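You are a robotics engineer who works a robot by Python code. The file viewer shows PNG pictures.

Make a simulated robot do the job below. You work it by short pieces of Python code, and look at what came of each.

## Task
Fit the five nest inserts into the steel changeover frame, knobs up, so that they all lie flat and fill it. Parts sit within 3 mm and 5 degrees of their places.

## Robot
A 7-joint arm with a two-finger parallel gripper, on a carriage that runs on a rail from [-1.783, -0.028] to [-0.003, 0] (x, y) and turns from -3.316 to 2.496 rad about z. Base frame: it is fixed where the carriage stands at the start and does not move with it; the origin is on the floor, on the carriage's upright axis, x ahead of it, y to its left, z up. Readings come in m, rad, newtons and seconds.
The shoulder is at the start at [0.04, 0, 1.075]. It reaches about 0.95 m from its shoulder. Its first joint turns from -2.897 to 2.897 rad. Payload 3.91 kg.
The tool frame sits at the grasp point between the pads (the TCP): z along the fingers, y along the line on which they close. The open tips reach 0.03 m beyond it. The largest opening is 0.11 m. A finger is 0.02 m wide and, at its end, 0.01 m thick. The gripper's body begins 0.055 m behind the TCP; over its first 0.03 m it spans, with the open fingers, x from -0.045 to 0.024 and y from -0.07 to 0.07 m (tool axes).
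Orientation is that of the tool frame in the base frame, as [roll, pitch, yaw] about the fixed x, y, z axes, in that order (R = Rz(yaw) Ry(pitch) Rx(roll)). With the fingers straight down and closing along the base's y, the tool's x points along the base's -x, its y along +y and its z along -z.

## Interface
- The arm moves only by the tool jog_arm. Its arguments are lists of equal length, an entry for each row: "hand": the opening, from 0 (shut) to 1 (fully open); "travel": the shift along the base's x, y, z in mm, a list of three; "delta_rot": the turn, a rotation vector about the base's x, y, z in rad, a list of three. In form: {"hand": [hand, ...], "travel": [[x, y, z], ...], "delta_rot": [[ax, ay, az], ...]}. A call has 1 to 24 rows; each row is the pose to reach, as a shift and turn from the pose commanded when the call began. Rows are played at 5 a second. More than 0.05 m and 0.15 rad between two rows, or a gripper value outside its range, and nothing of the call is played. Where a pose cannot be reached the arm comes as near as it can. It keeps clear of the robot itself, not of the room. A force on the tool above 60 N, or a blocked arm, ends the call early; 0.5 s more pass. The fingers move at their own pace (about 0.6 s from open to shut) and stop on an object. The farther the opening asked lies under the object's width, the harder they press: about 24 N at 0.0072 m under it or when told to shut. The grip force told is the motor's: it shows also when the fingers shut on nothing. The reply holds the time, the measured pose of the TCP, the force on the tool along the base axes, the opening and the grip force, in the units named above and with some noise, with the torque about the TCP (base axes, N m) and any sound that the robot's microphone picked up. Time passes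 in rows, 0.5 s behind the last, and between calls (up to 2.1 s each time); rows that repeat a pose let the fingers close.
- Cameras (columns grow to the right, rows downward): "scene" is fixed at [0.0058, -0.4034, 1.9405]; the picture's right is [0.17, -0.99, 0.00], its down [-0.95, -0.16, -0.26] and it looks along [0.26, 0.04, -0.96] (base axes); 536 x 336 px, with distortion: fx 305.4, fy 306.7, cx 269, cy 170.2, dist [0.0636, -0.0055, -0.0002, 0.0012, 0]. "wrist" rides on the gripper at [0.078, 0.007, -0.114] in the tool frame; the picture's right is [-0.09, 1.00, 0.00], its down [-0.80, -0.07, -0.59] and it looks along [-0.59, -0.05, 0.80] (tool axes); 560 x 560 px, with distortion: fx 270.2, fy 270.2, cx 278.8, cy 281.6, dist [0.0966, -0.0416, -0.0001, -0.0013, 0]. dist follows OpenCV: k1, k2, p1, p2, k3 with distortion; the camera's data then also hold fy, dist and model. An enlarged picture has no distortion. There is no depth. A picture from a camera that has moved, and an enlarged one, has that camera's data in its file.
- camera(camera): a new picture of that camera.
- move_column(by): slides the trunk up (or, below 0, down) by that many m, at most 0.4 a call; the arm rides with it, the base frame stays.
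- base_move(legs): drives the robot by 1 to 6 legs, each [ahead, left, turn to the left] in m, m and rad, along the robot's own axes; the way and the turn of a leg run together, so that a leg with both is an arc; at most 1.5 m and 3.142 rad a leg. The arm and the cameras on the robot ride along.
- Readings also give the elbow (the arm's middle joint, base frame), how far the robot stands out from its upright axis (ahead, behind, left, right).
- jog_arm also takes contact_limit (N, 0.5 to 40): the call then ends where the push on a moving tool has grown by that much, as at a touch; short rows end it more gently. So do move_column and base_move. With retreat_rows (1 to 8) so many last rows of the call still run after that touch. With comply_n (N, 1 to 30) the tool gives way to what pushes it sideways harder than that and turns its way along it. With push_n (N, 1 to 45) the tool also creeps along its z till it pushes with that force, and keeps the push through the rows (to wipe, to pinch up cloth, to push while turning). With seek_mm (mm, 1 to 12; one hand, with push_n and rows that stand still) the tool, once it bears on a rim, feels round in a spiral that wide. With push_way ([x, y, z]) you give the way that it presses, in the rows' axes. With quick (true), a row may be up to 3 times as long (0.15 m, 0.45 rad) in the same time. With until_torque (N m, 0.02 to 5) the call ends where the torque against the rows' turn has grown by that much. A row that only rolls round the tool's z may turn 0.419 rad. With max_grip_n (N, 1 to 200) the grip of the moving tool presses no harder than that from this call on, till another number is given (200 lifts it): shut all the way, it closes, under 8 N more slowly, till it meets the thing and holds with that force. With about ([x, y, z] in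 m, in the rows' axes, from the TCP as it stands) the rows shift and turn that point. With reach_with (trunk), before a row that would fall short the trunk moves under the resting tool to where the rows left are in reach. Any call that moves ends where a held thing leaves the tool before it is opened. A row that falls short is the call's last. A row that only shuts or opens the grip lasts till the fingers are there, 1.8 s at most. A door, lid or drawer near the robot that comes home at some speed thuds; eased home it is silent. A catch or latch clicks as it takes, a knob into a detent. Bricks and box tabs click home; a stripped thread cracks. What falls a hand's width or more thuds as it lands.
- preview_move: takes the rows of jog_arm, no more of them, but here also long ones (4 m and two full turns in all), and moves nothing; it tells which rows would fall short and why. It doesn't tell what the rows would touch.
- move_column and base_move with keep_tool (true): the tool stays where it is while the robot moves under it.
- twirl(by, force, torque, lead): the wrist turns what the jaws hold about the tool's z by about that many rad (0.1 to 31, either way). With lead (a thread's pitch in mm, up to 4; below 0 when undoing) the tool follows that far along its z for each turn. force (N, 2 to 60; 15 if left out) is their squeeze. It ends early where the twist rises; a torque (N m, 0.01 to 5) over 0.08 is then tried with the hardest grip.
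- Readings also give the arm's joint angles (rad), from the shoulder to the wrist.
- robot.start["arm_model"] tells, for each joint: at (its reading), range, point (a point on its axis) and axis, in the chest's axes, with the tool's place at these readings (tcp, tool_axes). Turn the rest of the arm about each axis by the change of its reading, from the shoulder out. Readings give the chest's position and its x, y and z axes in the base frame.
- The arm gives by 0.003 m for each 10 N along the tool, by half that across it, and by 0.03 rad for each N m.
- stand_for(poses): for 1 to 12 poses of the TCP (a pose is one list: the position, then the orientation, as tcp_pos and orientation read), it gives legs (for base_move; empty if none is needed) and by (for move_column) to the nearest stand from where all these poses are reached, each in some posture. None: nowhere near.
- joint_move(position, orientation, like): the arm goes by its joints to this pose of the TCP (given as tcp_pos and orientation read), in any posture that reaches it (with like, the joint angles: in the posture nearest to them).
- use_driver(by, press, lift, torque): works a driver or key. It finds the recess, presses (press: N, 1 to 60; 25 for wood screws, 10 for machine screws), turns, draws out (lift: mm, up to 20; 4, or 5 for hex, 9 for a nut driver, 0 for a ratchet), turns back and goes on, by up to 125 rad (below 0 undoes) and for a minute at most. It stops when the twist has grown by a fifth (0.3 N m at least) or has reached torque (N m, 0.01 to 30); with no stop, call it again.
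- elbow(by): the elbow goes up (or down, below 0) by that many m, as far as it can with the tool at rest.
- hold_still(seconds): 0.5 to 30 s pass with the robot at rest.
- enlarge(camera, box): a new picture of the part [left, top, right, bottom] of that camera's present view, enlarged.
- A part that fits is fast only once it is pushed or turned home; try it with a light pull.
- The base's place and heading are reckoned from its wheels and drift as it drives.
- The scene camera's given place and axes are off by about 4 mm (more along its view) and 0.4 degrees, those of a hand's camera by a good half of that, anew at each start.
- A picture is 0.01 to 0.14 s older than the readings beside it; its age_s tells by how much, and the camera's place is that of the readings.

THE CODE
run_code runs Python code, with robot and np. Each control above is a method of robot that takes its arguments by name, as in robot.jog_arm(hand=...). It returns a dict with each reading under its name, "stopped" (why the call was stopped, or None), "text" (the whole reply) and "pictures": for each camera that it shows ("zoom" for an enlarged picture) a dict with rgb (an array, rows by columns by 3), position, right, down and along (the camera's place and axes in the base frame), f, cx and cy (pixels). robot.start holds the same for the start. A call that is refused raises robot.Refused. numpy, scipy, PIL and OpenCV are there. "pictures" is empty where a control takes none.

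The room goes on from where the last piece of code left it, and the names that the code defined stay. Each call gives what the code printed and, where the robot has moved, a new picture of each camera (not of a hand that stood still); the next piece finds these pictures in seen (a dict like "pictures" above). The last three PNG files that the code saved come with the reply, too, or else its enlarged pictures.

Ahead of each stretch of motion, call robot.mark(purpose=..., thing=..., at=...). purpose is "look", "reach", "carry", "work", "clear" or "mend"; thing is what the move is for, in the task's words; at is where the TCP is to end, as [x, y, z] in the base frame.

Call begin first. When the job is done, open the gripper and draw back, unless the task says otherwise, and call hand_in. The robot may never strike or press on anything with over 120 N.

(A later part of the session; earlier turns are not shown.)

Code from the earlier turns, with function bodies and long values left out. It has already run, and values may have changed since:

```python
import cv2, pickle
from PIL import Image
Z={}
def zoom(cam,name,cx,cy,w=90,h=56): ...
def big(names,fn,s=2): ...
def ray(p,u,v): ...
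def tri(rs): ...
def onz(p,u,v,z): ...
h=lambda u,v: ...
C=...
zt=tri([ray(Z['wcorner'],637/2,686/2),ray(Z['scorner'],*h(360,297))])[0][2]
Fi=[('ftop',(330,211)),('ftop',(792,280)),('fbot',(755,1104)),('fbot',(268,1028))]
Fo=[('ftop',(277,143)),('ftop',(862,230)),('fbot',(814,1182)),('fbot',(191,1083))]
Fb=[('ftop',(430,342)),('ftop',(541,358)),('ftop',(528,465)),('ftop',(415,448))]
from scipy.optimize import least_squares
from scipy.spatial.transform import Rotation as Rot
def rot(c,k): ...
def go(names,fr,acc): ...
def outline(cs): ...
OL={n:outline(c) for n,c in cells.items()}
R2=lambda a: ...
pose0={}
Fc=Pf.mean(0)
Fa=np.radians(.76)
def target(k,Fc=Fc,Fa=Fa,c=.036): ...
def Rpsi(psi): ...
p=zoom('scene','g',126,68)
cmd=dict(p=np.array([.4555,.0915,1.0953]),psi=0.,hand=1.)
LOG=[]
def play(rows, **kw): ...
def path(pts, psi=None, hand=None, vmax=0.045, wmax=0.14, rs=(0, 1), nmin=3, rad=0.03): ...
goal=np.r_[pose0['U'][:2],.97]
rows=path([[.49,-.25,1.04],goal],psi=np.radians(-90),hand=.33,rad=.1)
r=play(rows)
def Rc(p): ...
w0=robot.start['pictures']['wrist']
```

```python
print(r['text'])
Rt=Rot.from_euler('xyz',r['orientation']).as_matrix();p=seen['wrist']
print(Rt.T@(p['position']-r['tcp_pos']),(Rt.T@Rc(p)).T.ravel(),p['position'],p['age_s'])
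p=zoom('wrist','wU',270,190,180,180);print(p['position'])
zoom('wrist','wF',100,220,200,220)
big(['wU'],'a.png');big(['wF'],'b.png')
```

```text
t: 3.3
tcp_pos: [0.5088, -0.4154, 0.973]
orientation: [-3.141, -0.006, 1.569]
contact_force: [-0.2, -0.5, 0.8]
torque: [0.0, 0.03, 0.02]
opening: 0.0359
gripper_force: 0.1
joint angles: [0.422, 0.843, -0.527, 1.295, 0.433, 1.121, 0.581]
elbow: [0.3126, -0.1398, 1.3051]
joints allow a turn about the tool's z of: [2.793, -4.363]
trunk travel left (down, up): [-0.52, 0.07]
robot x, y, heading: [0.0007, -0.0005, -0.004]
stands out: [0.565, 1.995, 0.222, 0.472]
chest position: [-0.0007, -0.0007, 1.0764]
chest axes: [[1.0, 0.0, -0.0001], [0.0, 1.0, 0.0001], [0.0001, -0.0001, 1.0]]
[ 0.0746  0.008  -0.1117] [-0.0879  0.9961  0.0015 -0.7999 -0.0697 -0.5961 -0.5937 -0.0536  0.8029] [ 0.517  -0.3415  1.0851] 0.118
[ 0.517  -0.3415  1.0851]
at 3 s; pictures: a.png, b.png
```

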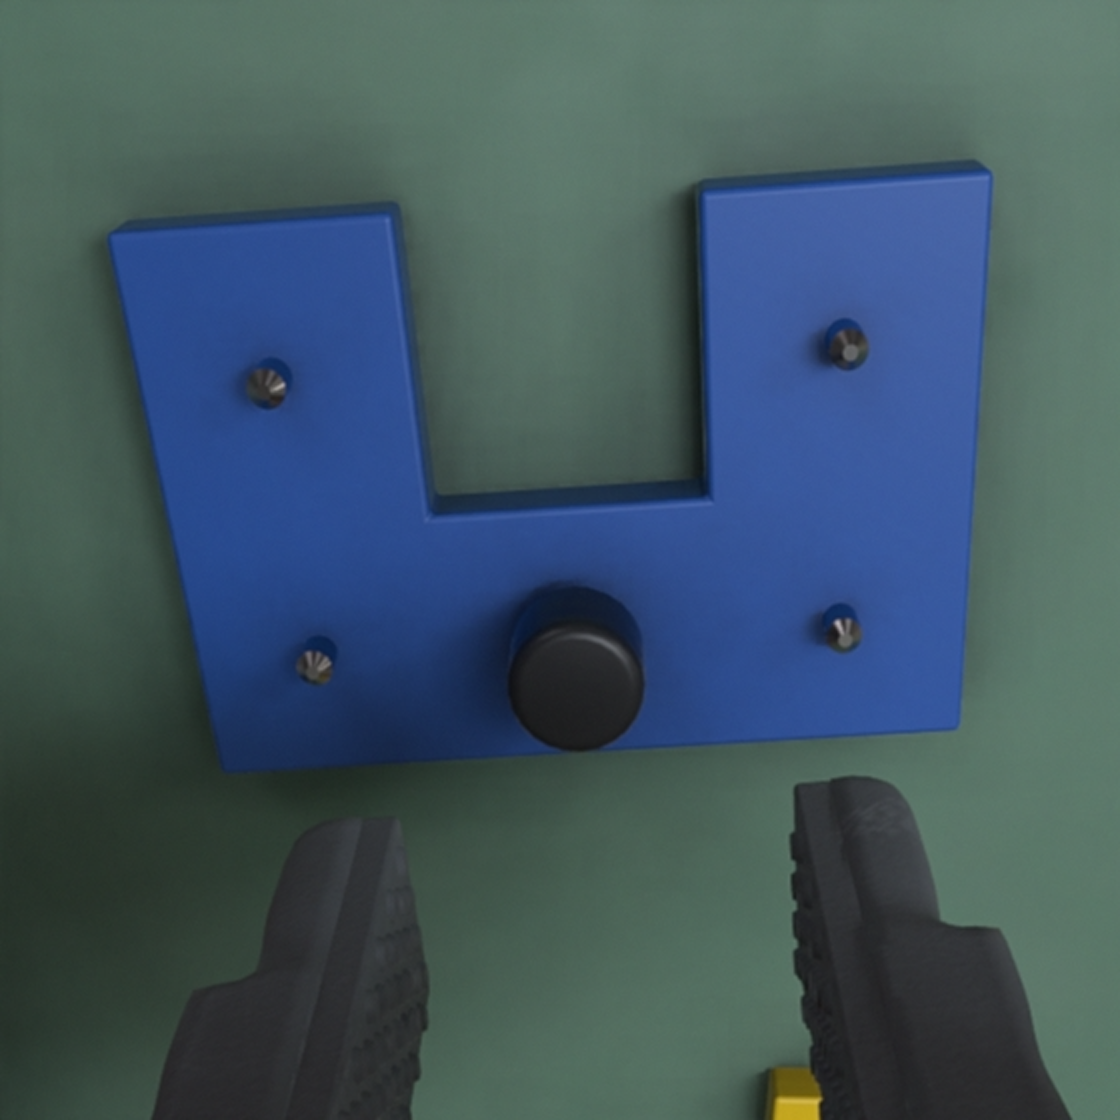

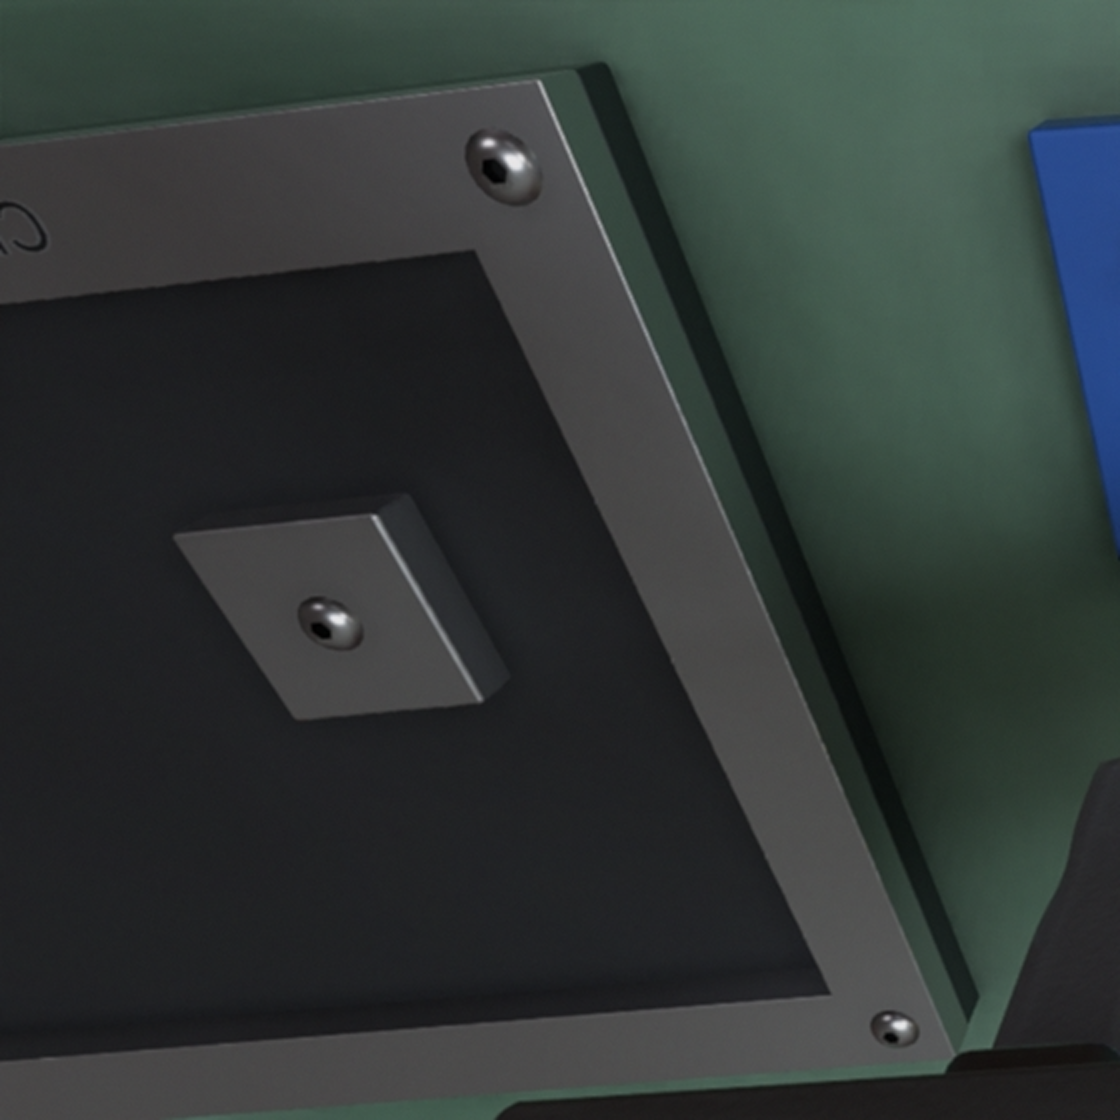

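```python
from scipy.ndimage import map_coordinates, gaussian_filter1d
def mosaic(cam,boxes,f,xr,yr):
    W=int((xr[1]-xr[0])*f);H=int((yr[1]-yr[0])*f);cx=-xr[0]*f;cy=-yr[0]*f
    X,Y=np.meshgrid((np.arange(W)-cx)/f,(np.arange(H)-cy)/f);acc=np.zeros((H,W,3));ws=np.zeros((H,W))
    for b in boxes:
        p=robot.enlarge(camera=cam,box=b)['pictures']['zoom'];hh,ww=p['rgb'].shape[:2]
        u=(X*p['f']+p['cx']).astype('f4');v=(Y*p['f']+p['cy']).astype('f4')
        w=np.clip(np.minimum(np.minimum(u,ww-1-u),np.minimum(v,hh-1-v))-1,0,25)
        acc+=cv2.remap(p['rgb'],u,v,cv2.INTER_CUBIC,borderMode=cv2.BORDER_REPLICATE)*w[...,None];ws+=w
    return dict(rgb=(acc/np.maximum(ws,1e-6)[...,None]).clip(0,255).astype('u1'),ok=ws>0,f=f,cx=cx,cy=cy,position=p['position'],right=p['right'],down=p['down'],along=p['along'],R=Rc(p))
def wview():
    return mosaic('wrist',[[x,y,x+180,y+180] for x in (0,125,255,380) for y in (0,100,200)],850,(-.95,.95),(-.95,.35))
def sview(xs=(240,310),ys=(95,140,185,230),xr=(-.08,.38),yr=(-.24,.38)):
    return mosaic('scene',[[x,y,x+90,y+56] for x in xs for y in ys],1820,xr,yr)
def proj(V,P,cam=None):
    R,o=cam if cam else (V['R'],V['position']);q=(np.asarray(P)-o)@R
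    return q[...,:2]/q[...,2:]*V['f']+[V['cx'],V['cy']]
import time;t0=time.time()
W1=wview();S0=sview();print(time.time()-t0)
Image.fromarray(W1['rgb']).save('a.png');Image.fromarray(S0['rgb']).save('b.png')
hw=lambda u,v:((u-.5)/2,(v-.5)/2)
for nm,wn,wq,sn,sq in [('Fo','wF',(541,80),'ftop',(277,143)),('Fi0','wF',(476,250),'ftop',(330,211)),('Fi1','wF',(831,995),'ftop',(792,280)),('b0','wF',(377,515),'ftop',(430,342)),('b2','wF',(297,720),'ftop',(528,465)),('U0','wU',(993,173),'UT',(198,132)),('U1','wU',(960,729),'UT',(411,170)),('U2','wU',(222,773),'UT',(354,470)),('U3','wU',(108,235),'UT',(136,430))]:
    print(nm,tri([ray(Z[wn],*hw(*wq)),ray(Z[sn],*h(*sq))]))
Rhe=Rpsi(0).as_matrix().T@Rc(w0);the=np.array([.078,.007,-.114])
def toolpose(V):
    Rt=V['R']@Rhe.T;return V['position']-Rt@the,Rt
pp,Rt=toolpose(W1);print(pp,np.degrees((Rot.from_matrix(Rt)*Rpsi(cmd['psi']).inv()).as_rotvec()))
```

```text
16.710930585861206
Fo (array([ 0.3944, -0.353 ,  0.8738]), [np.float64(0.004217143286304054), np.float64(0.004217143286303983)])
Fi0 (array([ 0.3754, -0.3726,  0.8738]), [np.float64(0.003991607536820544), np.float64(0.003991607536820476)])
Fi1 (array([ 0.3773, -0.5139,  0.8742]), [np.float64(0.0015465929019547009), np.float64(0.0015465929019548902)])
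b0 (array([ 0.3394, -0.4093,  0.8725]), [np.float64(0.0037078262129846234), np.float64(0.00370782621298446)])
b2 (array([ 0.3058, -0.4442,  0.8725]), [np.float64(0.003134755381233381), np.float64(0.0031347553812333217)])
U0 (array([ 0.5524, -0.3679,  0.8836]), [np.float64(0.0025676201368091617), np.float64(0.0025676201368091314)])
U1 (array([ 0.5531, -0.435 ,  0.8765]), [np.float64(0.0002967130447078141), np.float64(0.00029671304470821715)])
U2 (array([ 0.4527, -0.434 ,  0.8685]), [np.float64(0.0024314800806299296), np.float64(0.0024314800806300193)])
U3 (array([ 0.4546, -0.3659,  0.8674]), [np.float64(0.00398529653003127), np.float64(0.003985296530031308)])
[ 0.5094 -0.4191  0.9709] [ 0.192   0.2352 -0.0609]
at 3 s; pictures: a.png, b.png
```

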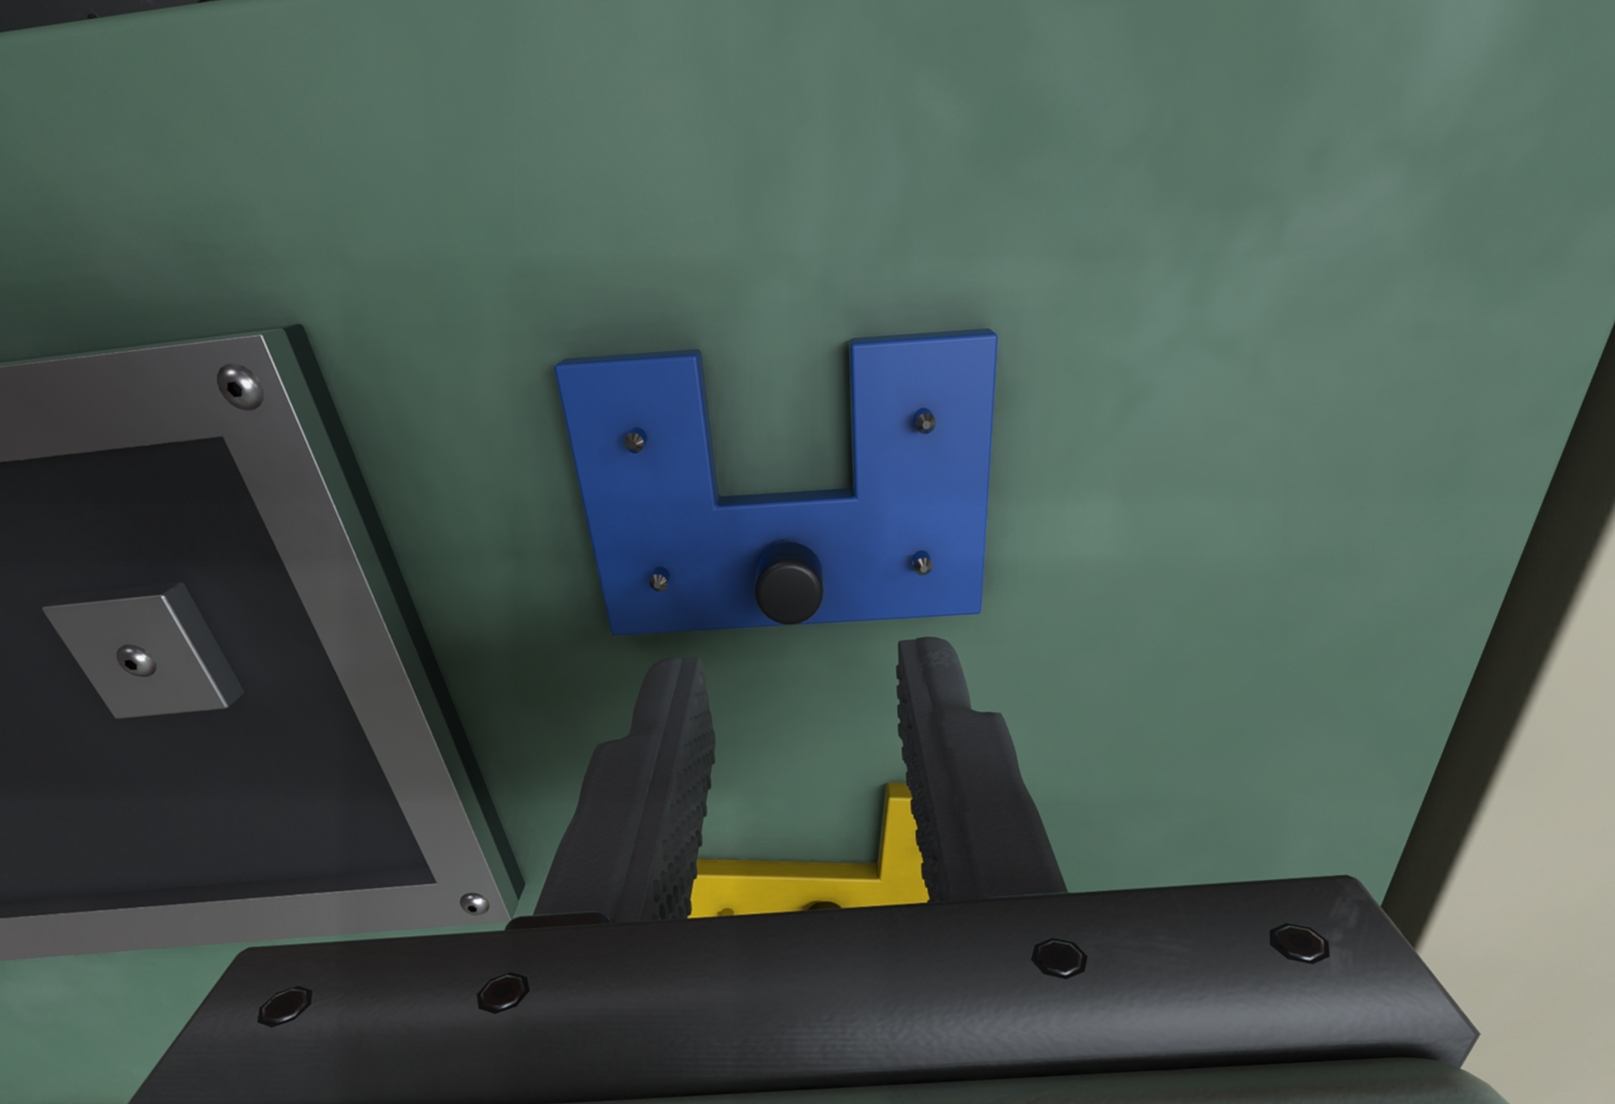

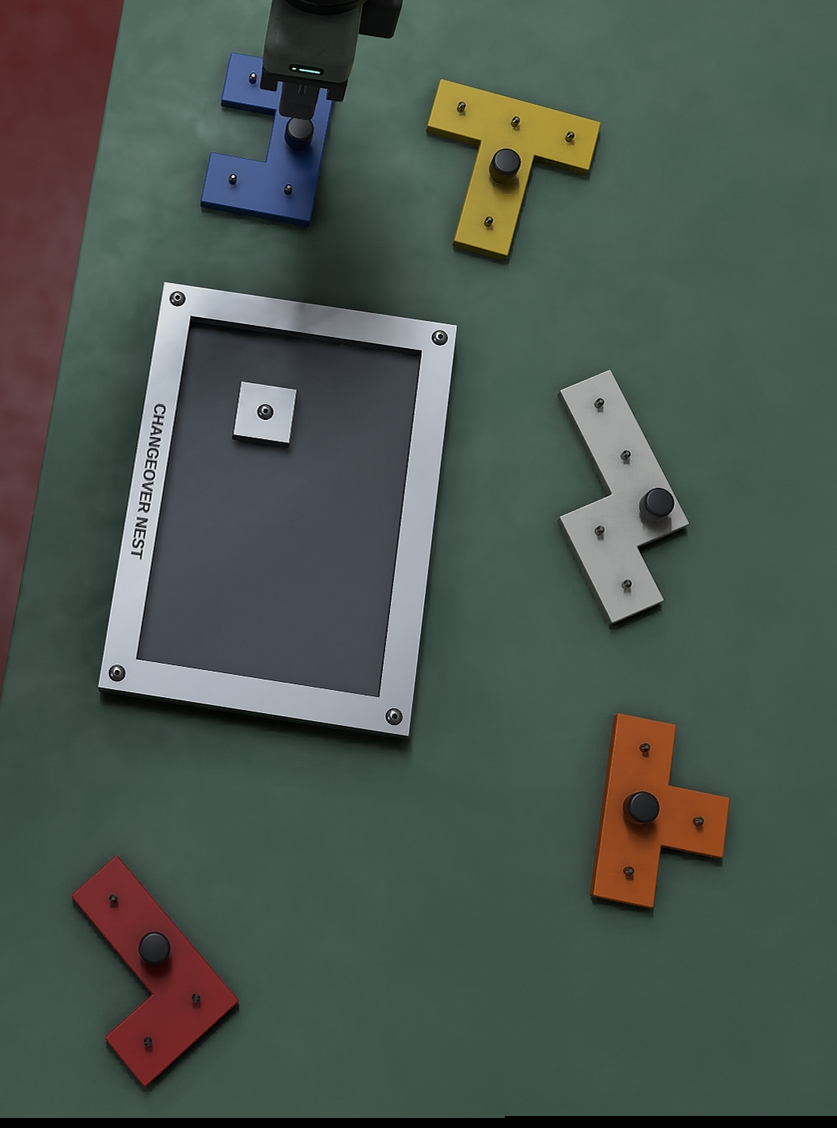

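```python
OL['Fi']=outline([(i-2.5,j-1.5) for i in range(6) for j in range(4)]);OL['B']=outline([(1.5,.5)])
G=dict(c=.036,ip=.0007,gi=.0007,wo=.0207,ib=.0007,hp=.008,hf=.014,hb=.006,z=.85,r=.0006)
def solids(k,G):
    # list of (CCW polygon with material on the left, ztop, zbottom), in the part's frame, z=0 on top
    c=G['c']
    if k=='F':
        P,n=OL['Fi'];B,m=OL['B'];d=G['hb']-G['hf']
        return [((P*c-n*G['gi'])[::-1],0,d),(P*c-n*G['wo'],0,-G['hf']),(B*c+m*G['ib'],0,d)]
    P,n=OL[k];return [(P*c+n*G['ip'],0,-G['hp'])]
def edges(k,G):
    A=[];B=[];T=[]
    for P,z1,z0 in solids(k,G):
        for a,b in zip(P,np.roll(P,-1,0)):
            for z,t in((z1,1),(z0,-1)):A.append([*a,z]);B.append([*b,z]);T.append(t)
    A,B,T=map(np.array,(A,B,T));D=B-A;D/=np.linalg.norm(D,axis=1)[:,None]
    return A,B,D,np.stack([D[:,1],-D[:,0],0*D[:,0]],1),T
def applines(k,G,o):
    # apparent lines of the rounded edges seen from o (part frame)
    A,B,D,N,T=edges(k,G);ez=np.array([0,0,1.]);r=G['r'];off=-N*r-ez*T[:,None]*r
    v=o-A;a=(v*N).sum(1);b=v[:,2];front=a>0;L=np.hypot(a,b)
    m=(N*b[:,None]-ez*a[:,None])/L[:,None]
    crease=front&(T>0);m[crease]=(N[crease]+ez)*.7071
    return A+off+m*r,B+off+m*r,N,T,front,a/L
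def P4(x,y,a,z): return Rot.from_rotvec([0,0,a]).as_matrix(),np.array([x,y,z])
def inpart(cam,pose): return pose[0].T@cam[0],pose[0].T@(cam[1]-pose[1])
def detect(V,k,G,cam,win=4,step=.004,mask=None,thr=2.0):
    A,B,N,T,front,sn=applines(k,G,cam[1]);obs=[]
    if 'fl' not in V:V['fl']=cv2.GaussianBlur(V['rgb'].astype('f4'),(0,0),.7)
    M=V['ok'] if mask is None else V['ok']&~mask;H,W=M.shape;s=np.arange(-win-1,win+1.01,.25)
    for e in range(len(A)):
        if T[e]<0 and not front[e]:continue
        L=np.linalg.norm(B[e]-A[e]);n=max(2,int(L/step))
        for t in np.linspace(.003/L,1-.003/L,n):
            X=A[e]+t*(B[e]-A[e])
            if ((X-cam[1])@cam[0])[2]<.03:continue
            q,q2,q3,q4=proj(V,[X,X+(B[e]-A[e])/L*1e-3,X+N[e]*1e-3,A[e^1]+t*(B[e^1]-A[e^1])],cam)
            if front[e] and np.linalg.norm(q4-q)>0:
                d=(q2-q)/np.linalg.norm(q2-q);sep=abs(d[0]*(q4-q)[1]-d[1]*(q4-q)[0])
                if sep<4 and T[e]>0:continue
            d=(q2-q)/np.linalg.norm(q2-q);nn=np.array([d[1],-d[0]]);nn*=np.sign(nn@(q3-q))
            pts=q+s[:,None,None]*nn+np.arange(-4,5)[None,:,None]*d
            if pts.min()<1 or pts[...,0].max()>W-2 or pts[...,1].max()>H-2:continue
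            if not M[pts[...,1].astype(int),pts[...,0].astype(int)].all():continue
            pr=cv2.remap(V['fl'],pts[...,0].astype('f4'),pts[...,1].astype('f4'),cv2.INTER_CUBIC).mean(1)
            g=np.linalg.norm(gaussian_filter1d(pr,2,axis=0,order=1,mode='nearest'),axis=1)*4
            i=g[4:-4].argmax()+4
            if g[i]<thr or g[i]<g[i-1] or g[i]<g[i+1]:continue
            ds=s[i]+.25*.5*(g[i-1]-g[i+1])/(g[i-1]-2*g[i]+g[i+1]-1e-9)
            obs.append([e,*(q+ds*nn),.4 if (front[e] and T[e]>0 and k!='F') else (.5 if T[e]<0 else 1.)])
    return np.array(obs).reshape(-1,4)
def resid(V,k,G,cam,obs,w=True):
    A,B,N,T,front,sn=applines(k,G,cam[1]);e=obs[:,0].astype(int)
    l=np.cross(A-cam[1],B-cam[1])@cam[0];l/=np.linalg.norm(l[:,:2],axis=1)[:,None]
    x=np.c_[obs[:,1]-V['cx'],obs[:,2]-V['cy'],np.full(len(obs),V['f'])]
    return (l[e]*x).sum(1)*(obs[:,3] if w else 1)
def camc(V,d): return Rot.from_rotvec(d[:3]).as_matrix()@V['R'],V['position']+d[3:]
def conv(p,u,v,V): return np.array([(u-p['cx'])/p['f']*V['f']+V['cx'],(v-p['cy'])/p['f']*V['f']+V['cy']])
def draw(V,items,fn,box=None,s=1):
    im=cv2.resize(V['rgb'],None,fx=s,fy=s,interpolation=cv2.INTER_CUBIC);S=lambda q:tuple(np.round(((np.array(q)+.5)*s-.5)*16).astype(int).tolist())
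    for k,cam,obs in items:
        A,B,N,T,front,sn=applines(k,G,cam[1])
        for e in range(len(A)):
            if T[e]>0 or front[e]:
                for t in np.linspace(0,1,int(np.linalg.norm(B[e]-A[e])/.002)):
                    X=A[e]+t*(B[e]-A[e])
                    if ((X-cam[1])@cam[0])[2]>.03: cv2.circle(im,S(proj(V,X,cam)),6,(0,255,255),-1,cv2.LINE_AA,4)
        if obs is not None and len(obs):
            for o,rr in zip(obs,resid(V,k,G,cam,obs,False)):cv2.circle(im,S(o[1:3]),20,(0,255,0) if abs(rr)<1 else (255,0,255),-1,cv2.LINE_AA,4)
    if box:im=im[box[1]*s:box[3]*s,box[0]*s:box[2]*s]
    Image.fromarray(im).save(fn)
# rough wrist pose in the scene-derived world
X3=[];x2=[]
for nm,wn,wq,sn,sq in [('F','wF',(541,80),'ftop',(277,143)),('F','wF',(476,250),'ftop',(330,211)),('F','wF',(831,995),'ftop',(792,280)),('F','wF',(377,515),'ftop',(430,342)),('F','wF',(297,720),'ftop',(528,465)),('U','wU',(993,173),'UT',(198,132)),('U','wU',(960,729),'UT',(411,170)),('U','wU',(222,773),'UT',(354,470)),('U','wU',(108,235),'UT',(136,430))]:
    X3.append(onz(Z[sn],*h(*sq),zt+(.01 if nm=='U' else .015)));x2.append(conv(Z[wn],*hw(*wq),W1))
rr=least_squares(lambda d:(proj(W1,X3,camc(W1,d))-x2).ravel(),np.zeros(6));print(np.degrees(rr.x[:3]),rr.x[3:]*1000,rr.fun)
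d1=rr.x;G['z']=zt+.002;G['hf']=.013;G['hb']=.005
PS={k:pose0[k].copy() for k in pose0};PS['F']=np.r_[Fc,Fa]
wp=lambda k,x,G:P4(*x,G['z']+(G['hf'] if k=='F' else G['hp']))
draw(W1,[(k,inpart(camc(W1,d1),wp(k,PS[k],G)),None) for k in 'FU'],'a.png',[0,280,1100,980])
```

```text
[-1.2832 -1.8524  0.2519] [-2.5868 14.1951 -0.681 ] [ 3.8709 -3.1495  2.8024 -2.1266  6.8108 -1.9889 -3.2466  0.5471 -1.351   2.7806  1.3027  0.8688 -1.0978  0.5669 -2.8588  2.8593 -5.6357  0.3739]
at 3 s; pictures: a.png
```

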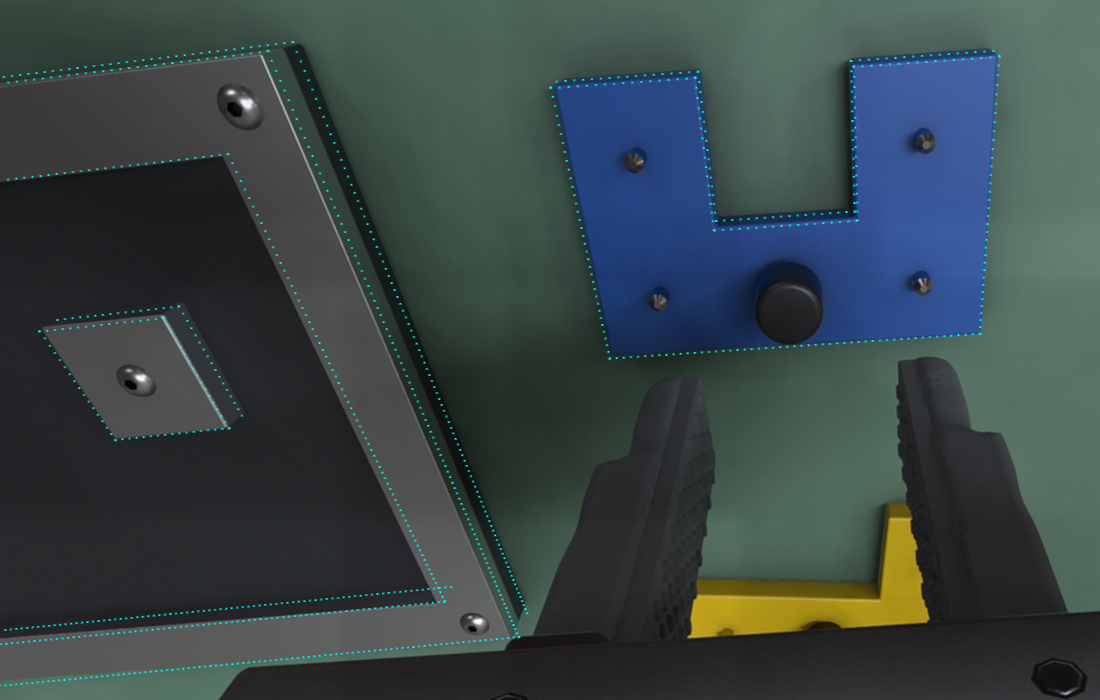

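```python
G['hk']=.014
def solids(k,G):
    c=G['c']
    if k=='F':
        P,n=OL['Fi'];B,m=OL['B'];d=G['hb']-G['hf']
        return [((P*c-n*G['gi'])[::-1],0,d),(P*c-n*G['wo'],0,-G['hf']),(B*c+m*G['ib'],G['hk']-G['hf'],d)]
    P,n=OL[k];return [(P*c+n*G['ip'],0,-G['hp'])]
def corners(k,G,top=True): return np.array([[*a,z1 if top else z0] for P,z1,z0 in solids(k,G) for a in P])
VW=dict(S0=S0,W1=W1);DC=dict(S0=np.zeros(6),W1=d1.copy())
pts=[]
def addpt(v,k,q,top=True):
    cam=inpart(camc(VW[v],DC[v]),wp(k,PS[k],G));i=np.linalg.norm(proj(VW[v],corners(k,G,top),cam)-q,axis=1).argmin();pts.append((v,k,i,top,q))
for k,(n,qs) in C.items():
    for q in qs:addpt('S0',k,conv(Z[n],*h(*q),S0))
for n,q in Fi+Fo+Fb:addpt('S0','F',conv(Z[n],*h(*q),S0))
for q in [(541,80),(476,250),(831,995),(377,515),(297,720),(482,702),(173,537),(953,1059)]:addpt('W1','F',conv(Z['wF'],*hw(*q),W1))
for q in [(608,62),(409,493),(511,679)]:addpt('W1','F',conv(Z['wF'],*hw(*q),W1),False)
for q in [(993,173),(960,729),(222,773),(108,235),(394,215),(430,517),(711,499),(701,191)]:addpt('W1','U',conv(Z['wU'],*hw(*q),W1))
for q in [(978,159),(130,220),(399,201),(697,181)]:addpt('W1','U',conv(Z['wU'],*hw(*q),W1),False)
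def bundle(gk,vs,ks,obs=None,pts=()):
    def un(x):
        g=dict(G);x=x/1000;g.update(zip(gk,x));i=len(gk)
        dc={v:x[i+6*j:i+6*j+6] for j,v in enumerate(vs)};i+=6*len(vs)
        return g,dc,{k:x[i+3*j:i+3*j+3] for j,k in enumerate(ks)}
    def f(x):
        g,dc,ps=un(x);o=[]
        for v,k,i,top,q in pts:o.append(proj(VW[v],corners(k,g,top)[i],inpart(camc(VW[v],dc[v]),wp(k,ps[k],g)))-q)
        for (v,k),ob in (obs or {}).items():
            e=resid(VW[v],k,g,inpart(camc(VW[v],dc[v]),wp(k,ps[k],g)),ob);o.append(np.sign(e)*.5*np.sqrt(np.log1p((e/.5)**2)))
        for v in vs:o.append(dc[v]/(np.r_[[.006]*3,.004,.004,.008] if v[0]=='S' else np.r_[[.004]*3,[.002]*3]))
        return np.concatenate(o)
    x0=np.r_[[G[a] for a in gk],np.ravel([DC[v] for v in vs]),np.ravel([PS[k] for k in ks])]*1000
    r=least_squares(f,x0);g,dc,ps=un(r.x);G.update(g);DC.update(dc);PS.update(ps)
    print('rms',np.sqrt((r.fun**2).mean()),{a:round(float(G[a])*1000,2) for a in G})
    for v in vs:print(v,np.degrees(DC[v][:3]),DC[v][3:]*1000)
    return r
gk=['c','ip','gi','wo','ib','hp','hf','hb','hk','z']
bundle(gk,['S0','W1'],list('FUTNtL'),pts=pts)
def gmask(V,open_=True):
    m=np.zeros(V['ok'].shape,'u1')
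    cv2.fillPoly(m,[np.array([(115,1105),(235,942),(500,925),(505,910),(1355,868),(1490,1030),(1560,1105)])],1)
    if open_:
        cv2.fillPoly(m,[np.array([(525,920),(592,738),(625,728),(645,655),(705,650),(722,750),(697,920)]),np.array([(893,635),(955,630),(975,705),(1008,708),(1075,900),(922,910),(893,740)])],1)
    return m>0
W1['mask']=gmask(W1);m=np.zeros(S0['ok'].shape,bool);m[:120,258:410]=1;S0['mask']=m
for win in (3,2):
    obs={(v,k):detect(VW[v],k,G,inpart(camc(VW[v],DC[v]),wp(k,PS[k],G)),win=win,mask=VW[v]['mask']) for v,ks in (('S0','FUTNtL'),('W1','FU')) for k in ks}
    bundle(gk,['S0','W1'],list('FUTNtL'),obs=obs)
for k in PS:print(k,PS[k][:2],np.degrees(PS[k][2]))
draw(W1,[(k,inpart(camc(W1,DC['W1']),wp(k,PS[k],G)),obs['W1',k]) for k in 'FU'],'a.png',[0,280,1100,980])
draw(S0,[(k,inpart(camc(S0,DC['S0']),wp(k,PS[k],G)),obs['S0',k]) for k in PS],'b.png')
```

```text
rms 0.45795940789025036 {'c': 35.84, 'ip': 0.65, 'gi': 0.3, 'wo': 19.97, 'ib': 0.56, 'hp': 9.71, 'hf': 19.69, 'hb': 10.37, 'z': 846.87, 'r': 0.6, 'hk': 19.49}
S0 [-0.1628  0.0822 -0.0912] [-1.4238 -3.7288 -4.6025]
W1 [ 0.1304 -0.1398 -0.0636] [0.356  0.9323 0.2877]
rms 0.31583175178084294 {'c': 36.0, 'ip': 0.67, 'gi': -0.15, 'wo': 19.97, 'ib': 0.3, 'hp': 9.32, 'hf': 19.34, 'hb': 9.57, 'z': 847.44, 'r': 0.6, 'hk': 19.16}
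S0 [-0.2125  0.112  -0.0855] [-1.0519 -3.5973 -2.8425]
W1 [-0.078  -0.2386 -0.0633] [0.2664 0.8946 0.1819]
rms 0.2694565665184774 {'c': 36.01, 'ip': 0.67, 'gi': -0.19, 'wo': 19.95, 'ib': 0.32, 'hp': 9.53, 'hf': 19.42, 'hb': 9.61, 'z': 847.17, 'r': 0.6, 'hk': 19.29}
S0 [-0.2204  0.1101 -0.0749] [-1.1211 -3.4148 -2.9606]
W1 [-0.0293 -0.2469 -0.0624] [0.2845 0.8487 0.1898]
U [ 0.5052 -0.425 ] -1.7214768491091725
T [ 0.5048 -0.5567] -7.067414978711312
N [ 0.3011 -0.6725] 32.68756388453451
t [ 0.1204 -0.6806] -1.8686036738467742
L [-0.0035 -0.4169] 50.439934186463276
F [ 0.2654 -0.4499] 0.6878836034887591
at 3 s; pictures: a.png, b.png
```

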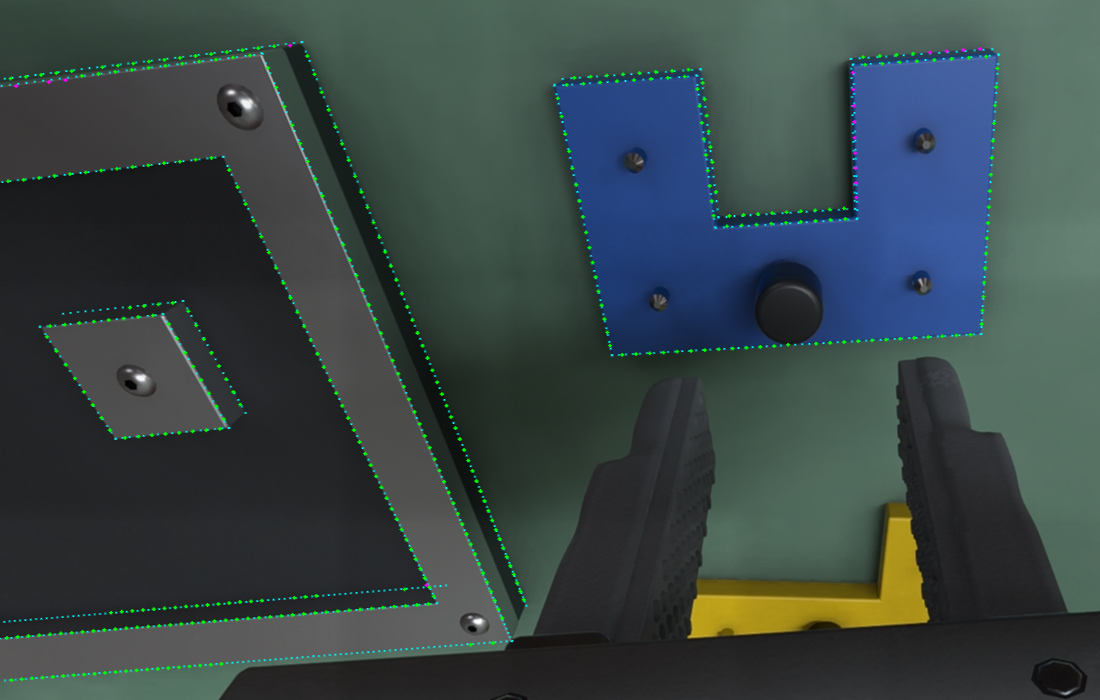

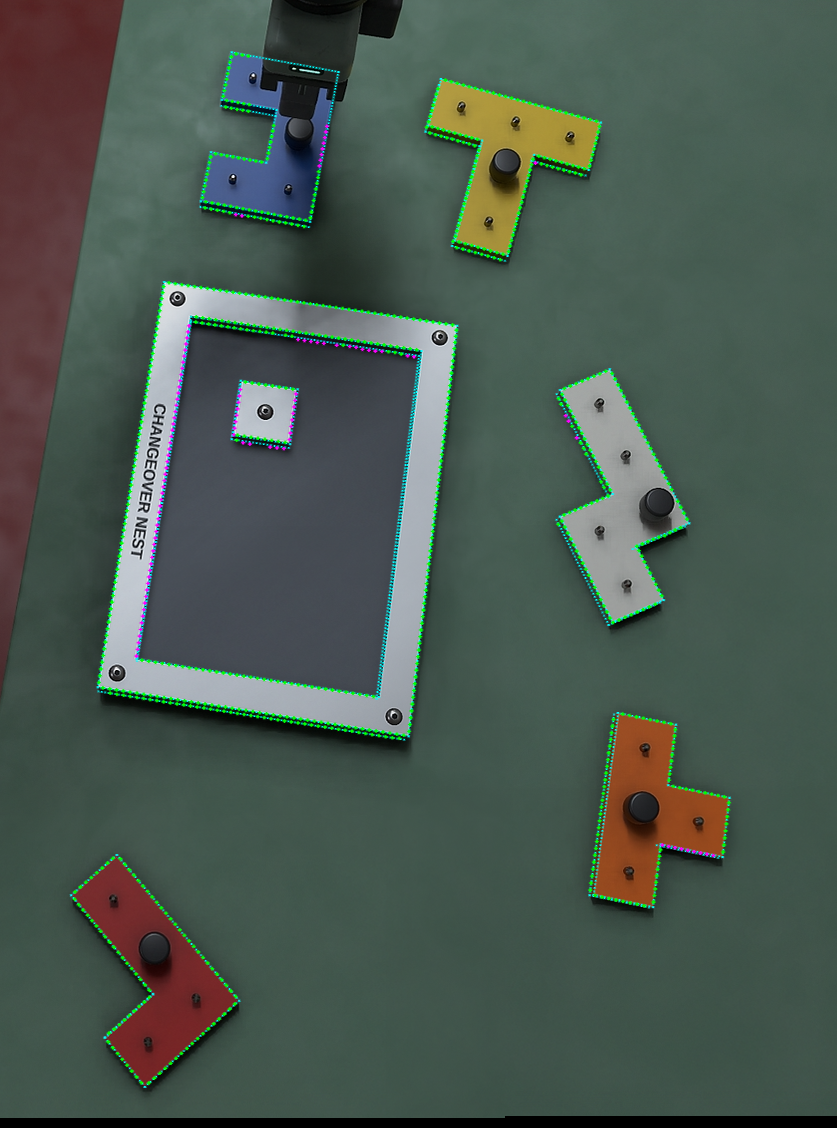

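```python
def tray(p,u,v):
    d=Rhe@np.array([(u-p['cx'])/p['f'],(v-p['cy'])/p['f'],1]);return the,d/np.linalg.norm(d)
def tz(p,u,v,z=.03):
    o,d=tray(p,u,v);return (o+d*(z-o[2])/d[2])*1000
print(tz(Z['f1'],331,134),tz(Z['f1'],373,262),tz(Z['f2'],161,105),tz(Z['f2'],143,238))
print(tz(Z['wU'],*hw(398,818)),tz(Z['wU'],*hw(795,784)))
cam=camc(W1,DC['W1'])
X=np.r_[PS['U'][:2],G['z']+G['hp']]
print('U top centre in tool',(Rhe@(cam[0].T@(X-cam[1]))+the)*1000,'up in tool',Rhe@cam[0].T@[0,0,1])
def cray(V,cam,q):
    d=cam[0]@np.array([(q[0]-V['cx'])/V['f'],(q[1]-V['cy'])/V['f'],1]);return cam[1],d/np.linalg.norm(d)
print(tri([cray(W1,cam,conv(Z['wU'],*hw(577,688),W1)),cray(S0,camc(S0,DC['S0']),conv(Z['UT'],*h(335,283),S0))]))
print(tri([cray(W1,cam,conv(Z['wU'],*hw(850,353),W1)),cray(S0,camc(S0,DC['S0']),conv(Z['UT'],*h(241,177),S0))]))
AM=robot.start['arm_model']
def fk(q):
    R=np.eye(3);t=np.zeros(3)
    for a,p,dq in zip(AM['axis'],AM['point'],np.array(q)-AM['at']):
        a=np.array(a)/np.linalg.norm(a);Ri=Rot.from_rotvec(a*dq).as_matrix();t=t+R@(p-Ri@p);R=R@Ri
    return R@AM['tcp']+t,R@np.array(AM['tool_axes']).T
r=LOG[-1][1];p,R=fk(r['joint angles']);print(p+r['chest position'],np.degrees((Rot.from_matrix(R)*Rpsi(cmd['psi']).inv()).as_rotvec()))
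```

```text
[  8.3589 -55.5243  30.    ] [-10.9721 -55.5864  30.    ] [ 8.6583 54.3963 30.    ] [-9.9201 54.1915 30.    ]
[  8.5132 -19.0899  30.    ] [ 8.6475 17.8619 30.    ]
U top centre in tool [ -7.0163  -4.9339 114.3435] up in tool [ 0.0028  0.0002 -1.    ]
(array([ 0.5052, -0.4247,  0.8759]), [np.float64(4.9815447162571704e-05), np.float64(4.9815447162457144e-05)])
(array([ 0.5418, -0.3898,  0.8655]), [np.float64(0.00014819202244495129), np.float64(0.00014819202244508245)])
[ 0.5085 -0.4165  0.9723] [ 0.319   0.1023 -0.1146]
at 3 s; pictures: none, as the robot has not moved
```

```python
g=cmd['p']+[-.0043,-.005,-.080]
robot.mark(purpose='reach',thing='blue U nest insert',at=g.tolist())
r=play(path([g+[0,0,.035],g],hand=.27,vmax=.022))
W2=wview();Image.fromarray(W2['rgb'][250:1000,400:1250]).save('a.png')
```

```text
stopped None t 4.6 
 tcp [0.5032, -0.4207, 0.8897] err mm [-1.5386  0.9451 -0.3   ] rot err deg [-0.1146 -0.0339 -0.1029] 
 F [1.6, -0.3, 0.6] [-0.02, -0.01, 0.01] open 0.03 0.1 q [0.435, 0.948, -0.51, 1.347, 0.496, 0.97, 0.527]
at 5 s; pictures: scene, wrist, a.png
```

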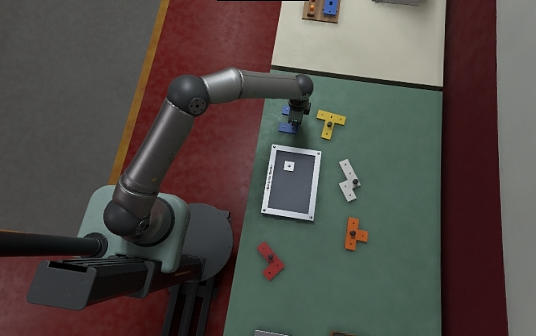

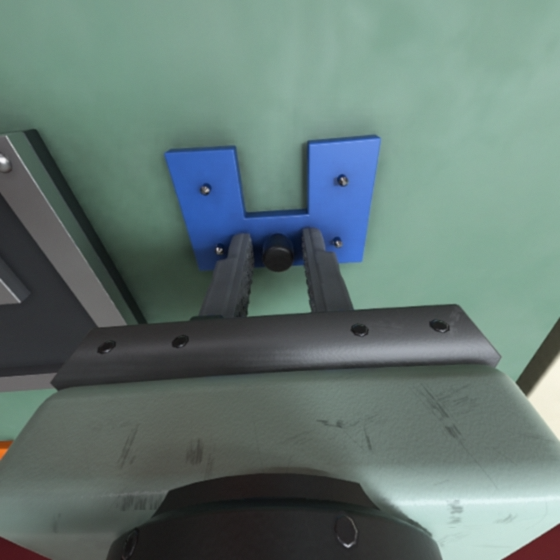

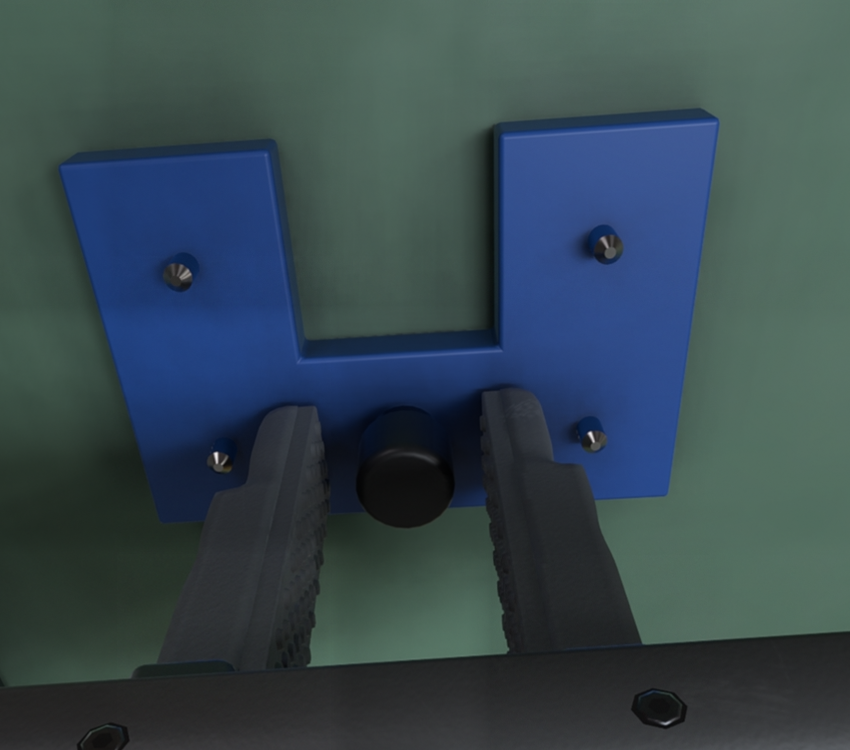

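```python
def gmask(V,op):
    m=np.zeros(V['ok'].shape,'u1')
    cv2.fillPoly(m,[np.array([(115,1105),(235,942),(500,925),(505,910),(1355,868),(1490,1030),(1560,1105)])],1)
    Lf=np.array([(525,920),(592,738),(625,728),(645,653),(705,648),(722,750),(700,920)],float);Rf=np.array([(893,635),(955,630),(975,705),(1008,708),(1075,900),(918,910),(891,740)],float)
    for P,s in((Lf,1),(Rf,-1)):
        P[:,0]+=s*(.036-op)/2*np.interp(P[:,1],[640,920],[5300,9000]);cv2.fillPoly(m,[P.astype(int)],1)
    if op<.031: cv2.circle(m,(806,725),60,1,-1)
    return m>0
rob=lambda e,s:np.sign(e)*s*np.sqrt(np.log1p((e/s)**2))
def bump(cam,d,c): 
    Rd=Rot.from_rotvec(d[:3]/1000).as_matrix();return Rd@cam[0],c+Rd@(cam[1]-c)+d[3:]/1000
def locate(V,parts,cam,wins=(12,6,3,2),mask=None,tilt=None):
    # parts: {k: pose}; returns the camera pose in the frame of these poses
    mask=V['mask'] if mask is None else mask;c=np.mean([p[1] for p in parts.values()],0);up0=cam[0][2].copy()
    for win in wins:
        ob={k:detect(V,k,G,inpart(cam,p),win=win,mask=mask,step=.0025) for k,p in parts.items()}
        def f(d):
            cc=bump(cam,d,c);o=[rob(resid(V,k,G,inpart(cc,p),ob[k]),max(.5,win/5)) for k,p in parts.items()]
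            o.append((cc[0][2]-up0)/(tilt or (.002 if win>4 else .02)));return np.concatenate(o)
        r=least_squares(f,np.zeros(6));cam=bump(cam,r.x,c)
    e=np.concatenate([resid(V,k,G,inpart(cam,p),ob[k],False) for k,p in parts.items()])
    print(list(parts),'n',len(e),'inl',round((abs(e)<1).mean(),2),'med',round(np.median(abs(e)),2))
    return cam,ob
def intool(cam,pose): return (Rhe@(cam[0].T@(pose[1]-cam[1]))+the)*1000,Rhe@cam[0].T@pose[0]
W2['mask']=gmask(W2,.03)
cam2,ob=locate(W2,{k:wp(k,PS[k],G) for k in 'FU'},camc(W2,DC['W1']))
print(intool(cam2,wp('U',PS['U'],G)))
print((cam2[1]-camc(W1,DC['W1'])[1])*1000,(W2['position']-W1['position'])*1000)
def tool_of(cam):
    Rt=cam[0]@Rhe.T;return cam[1]+Rt@(np.array([-.002,-.0007,.032])-the),np.degrees((Rot.from_matrix(Rt)*Rpsi(cmd['psi']).inv()).as_rotvec())
print(tool_of(camc(W1,DC['W1'])),tool_of(cam2),tool_of(camc(W2,np.zeros(6))),cmd)
draw(W2,[(k,inpart(cam2,wp(k,PS[k],G)),ob[k]) for k in 'FU'],'a.png',[0,280,1200,1080])
```

```text
['F', 'U'] n 359 inl 0.87 med 0.29
(array([-1.9722, -0.291 , 35.115 ]), array([[-0.026 ,  0.9997, -0.0037],
       [ 0.9997,  0.026 , -0.0005],
       [-0.0004, -0.0037, -1.    ]]))
[ -4.3802  -3.846  -79.7732] [ -6.3  -2.5 -81.6]
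(array([ 0.5094, -0.4202,  0.9391]), array([ 0.163 , -0.0119, -0.123 ])) (array([ 0.5048, -0.425 ,  0.8598]), array([-0.2125,  0.0295, -0.2288])) (array([ 0.5027, -0.4247,  0.8579]), array([-0.2615,  0.1094, -0.017 ])) {'p': array([ 0.5047, -0.4216,  0.89  ]), 'psi': -1.5707963267948966, 'hand': 0.27}
at 5 s; pictures: a.png
```

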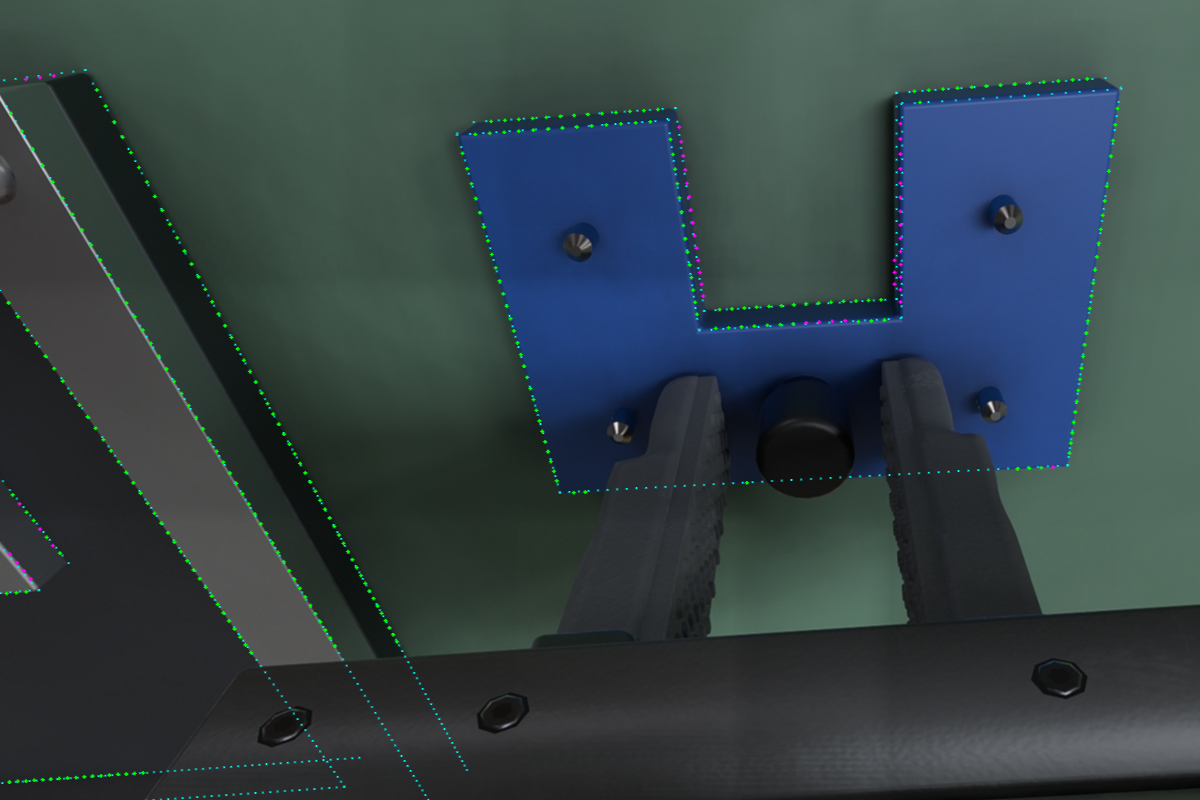

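```python
OFF=np.array([.0002,-.0035])
def tgt(k): return target(k,PS['F'][:2],PS['F'][2],G['c'])
r=play([(cmd['p'],cmd['psi'],0.)])
t=tgt('U');g=np.r_[t[:2]-OFF,.917]
assert .012<r['opening']<.022
robot.mark(purpose='carry',thing='blue U nest insert',at=[float(g[0]),float(g[1]),.9])
rows=path([np.r_[cmd['p'][:2],.95],np.r_[g[:2],.95],g],psi=cmd['psi']+t[2]-PS['U'][2],vmax=.025,wmax=.14,rs=(.15,.9),rad=.02)
print(len(rows));r=play(rows)
W3=wview();Image.fromarray(W3['rgb']).save('a.png')
```

```text
stopped None t 5.2 
 tcp [0.5031, -0.4205, 0.8899] err mm [-1.6386  1.1451 -0.1   ] rot err deg [-0.1146 -0.0339 -0.1029] 
 F [-0.6, -0.7, 0.1] [0.01, -0.01, 0.01] open 0.0169 23.9 q [0.435, 0.948, -0.51, 1.349, 0.497, 0.969, 0.525]
15
stopped None t 8.7 
 tcp [0.3559, -0.4261, 0.9172] err mm [0.915  1.2492 0.2   ] rot err deg [-0.0842 -0.1754 -0.1983] 
 F [-0.4, 0.4, -1.1] [0.01, -0.01, -0.04] open 0.0169 23.4 q [0.81, 0.639, -0.166, 1.754, 0.147, 0.757, -1.087]
at 9 s; pictures: scene, wrist, a.png
```

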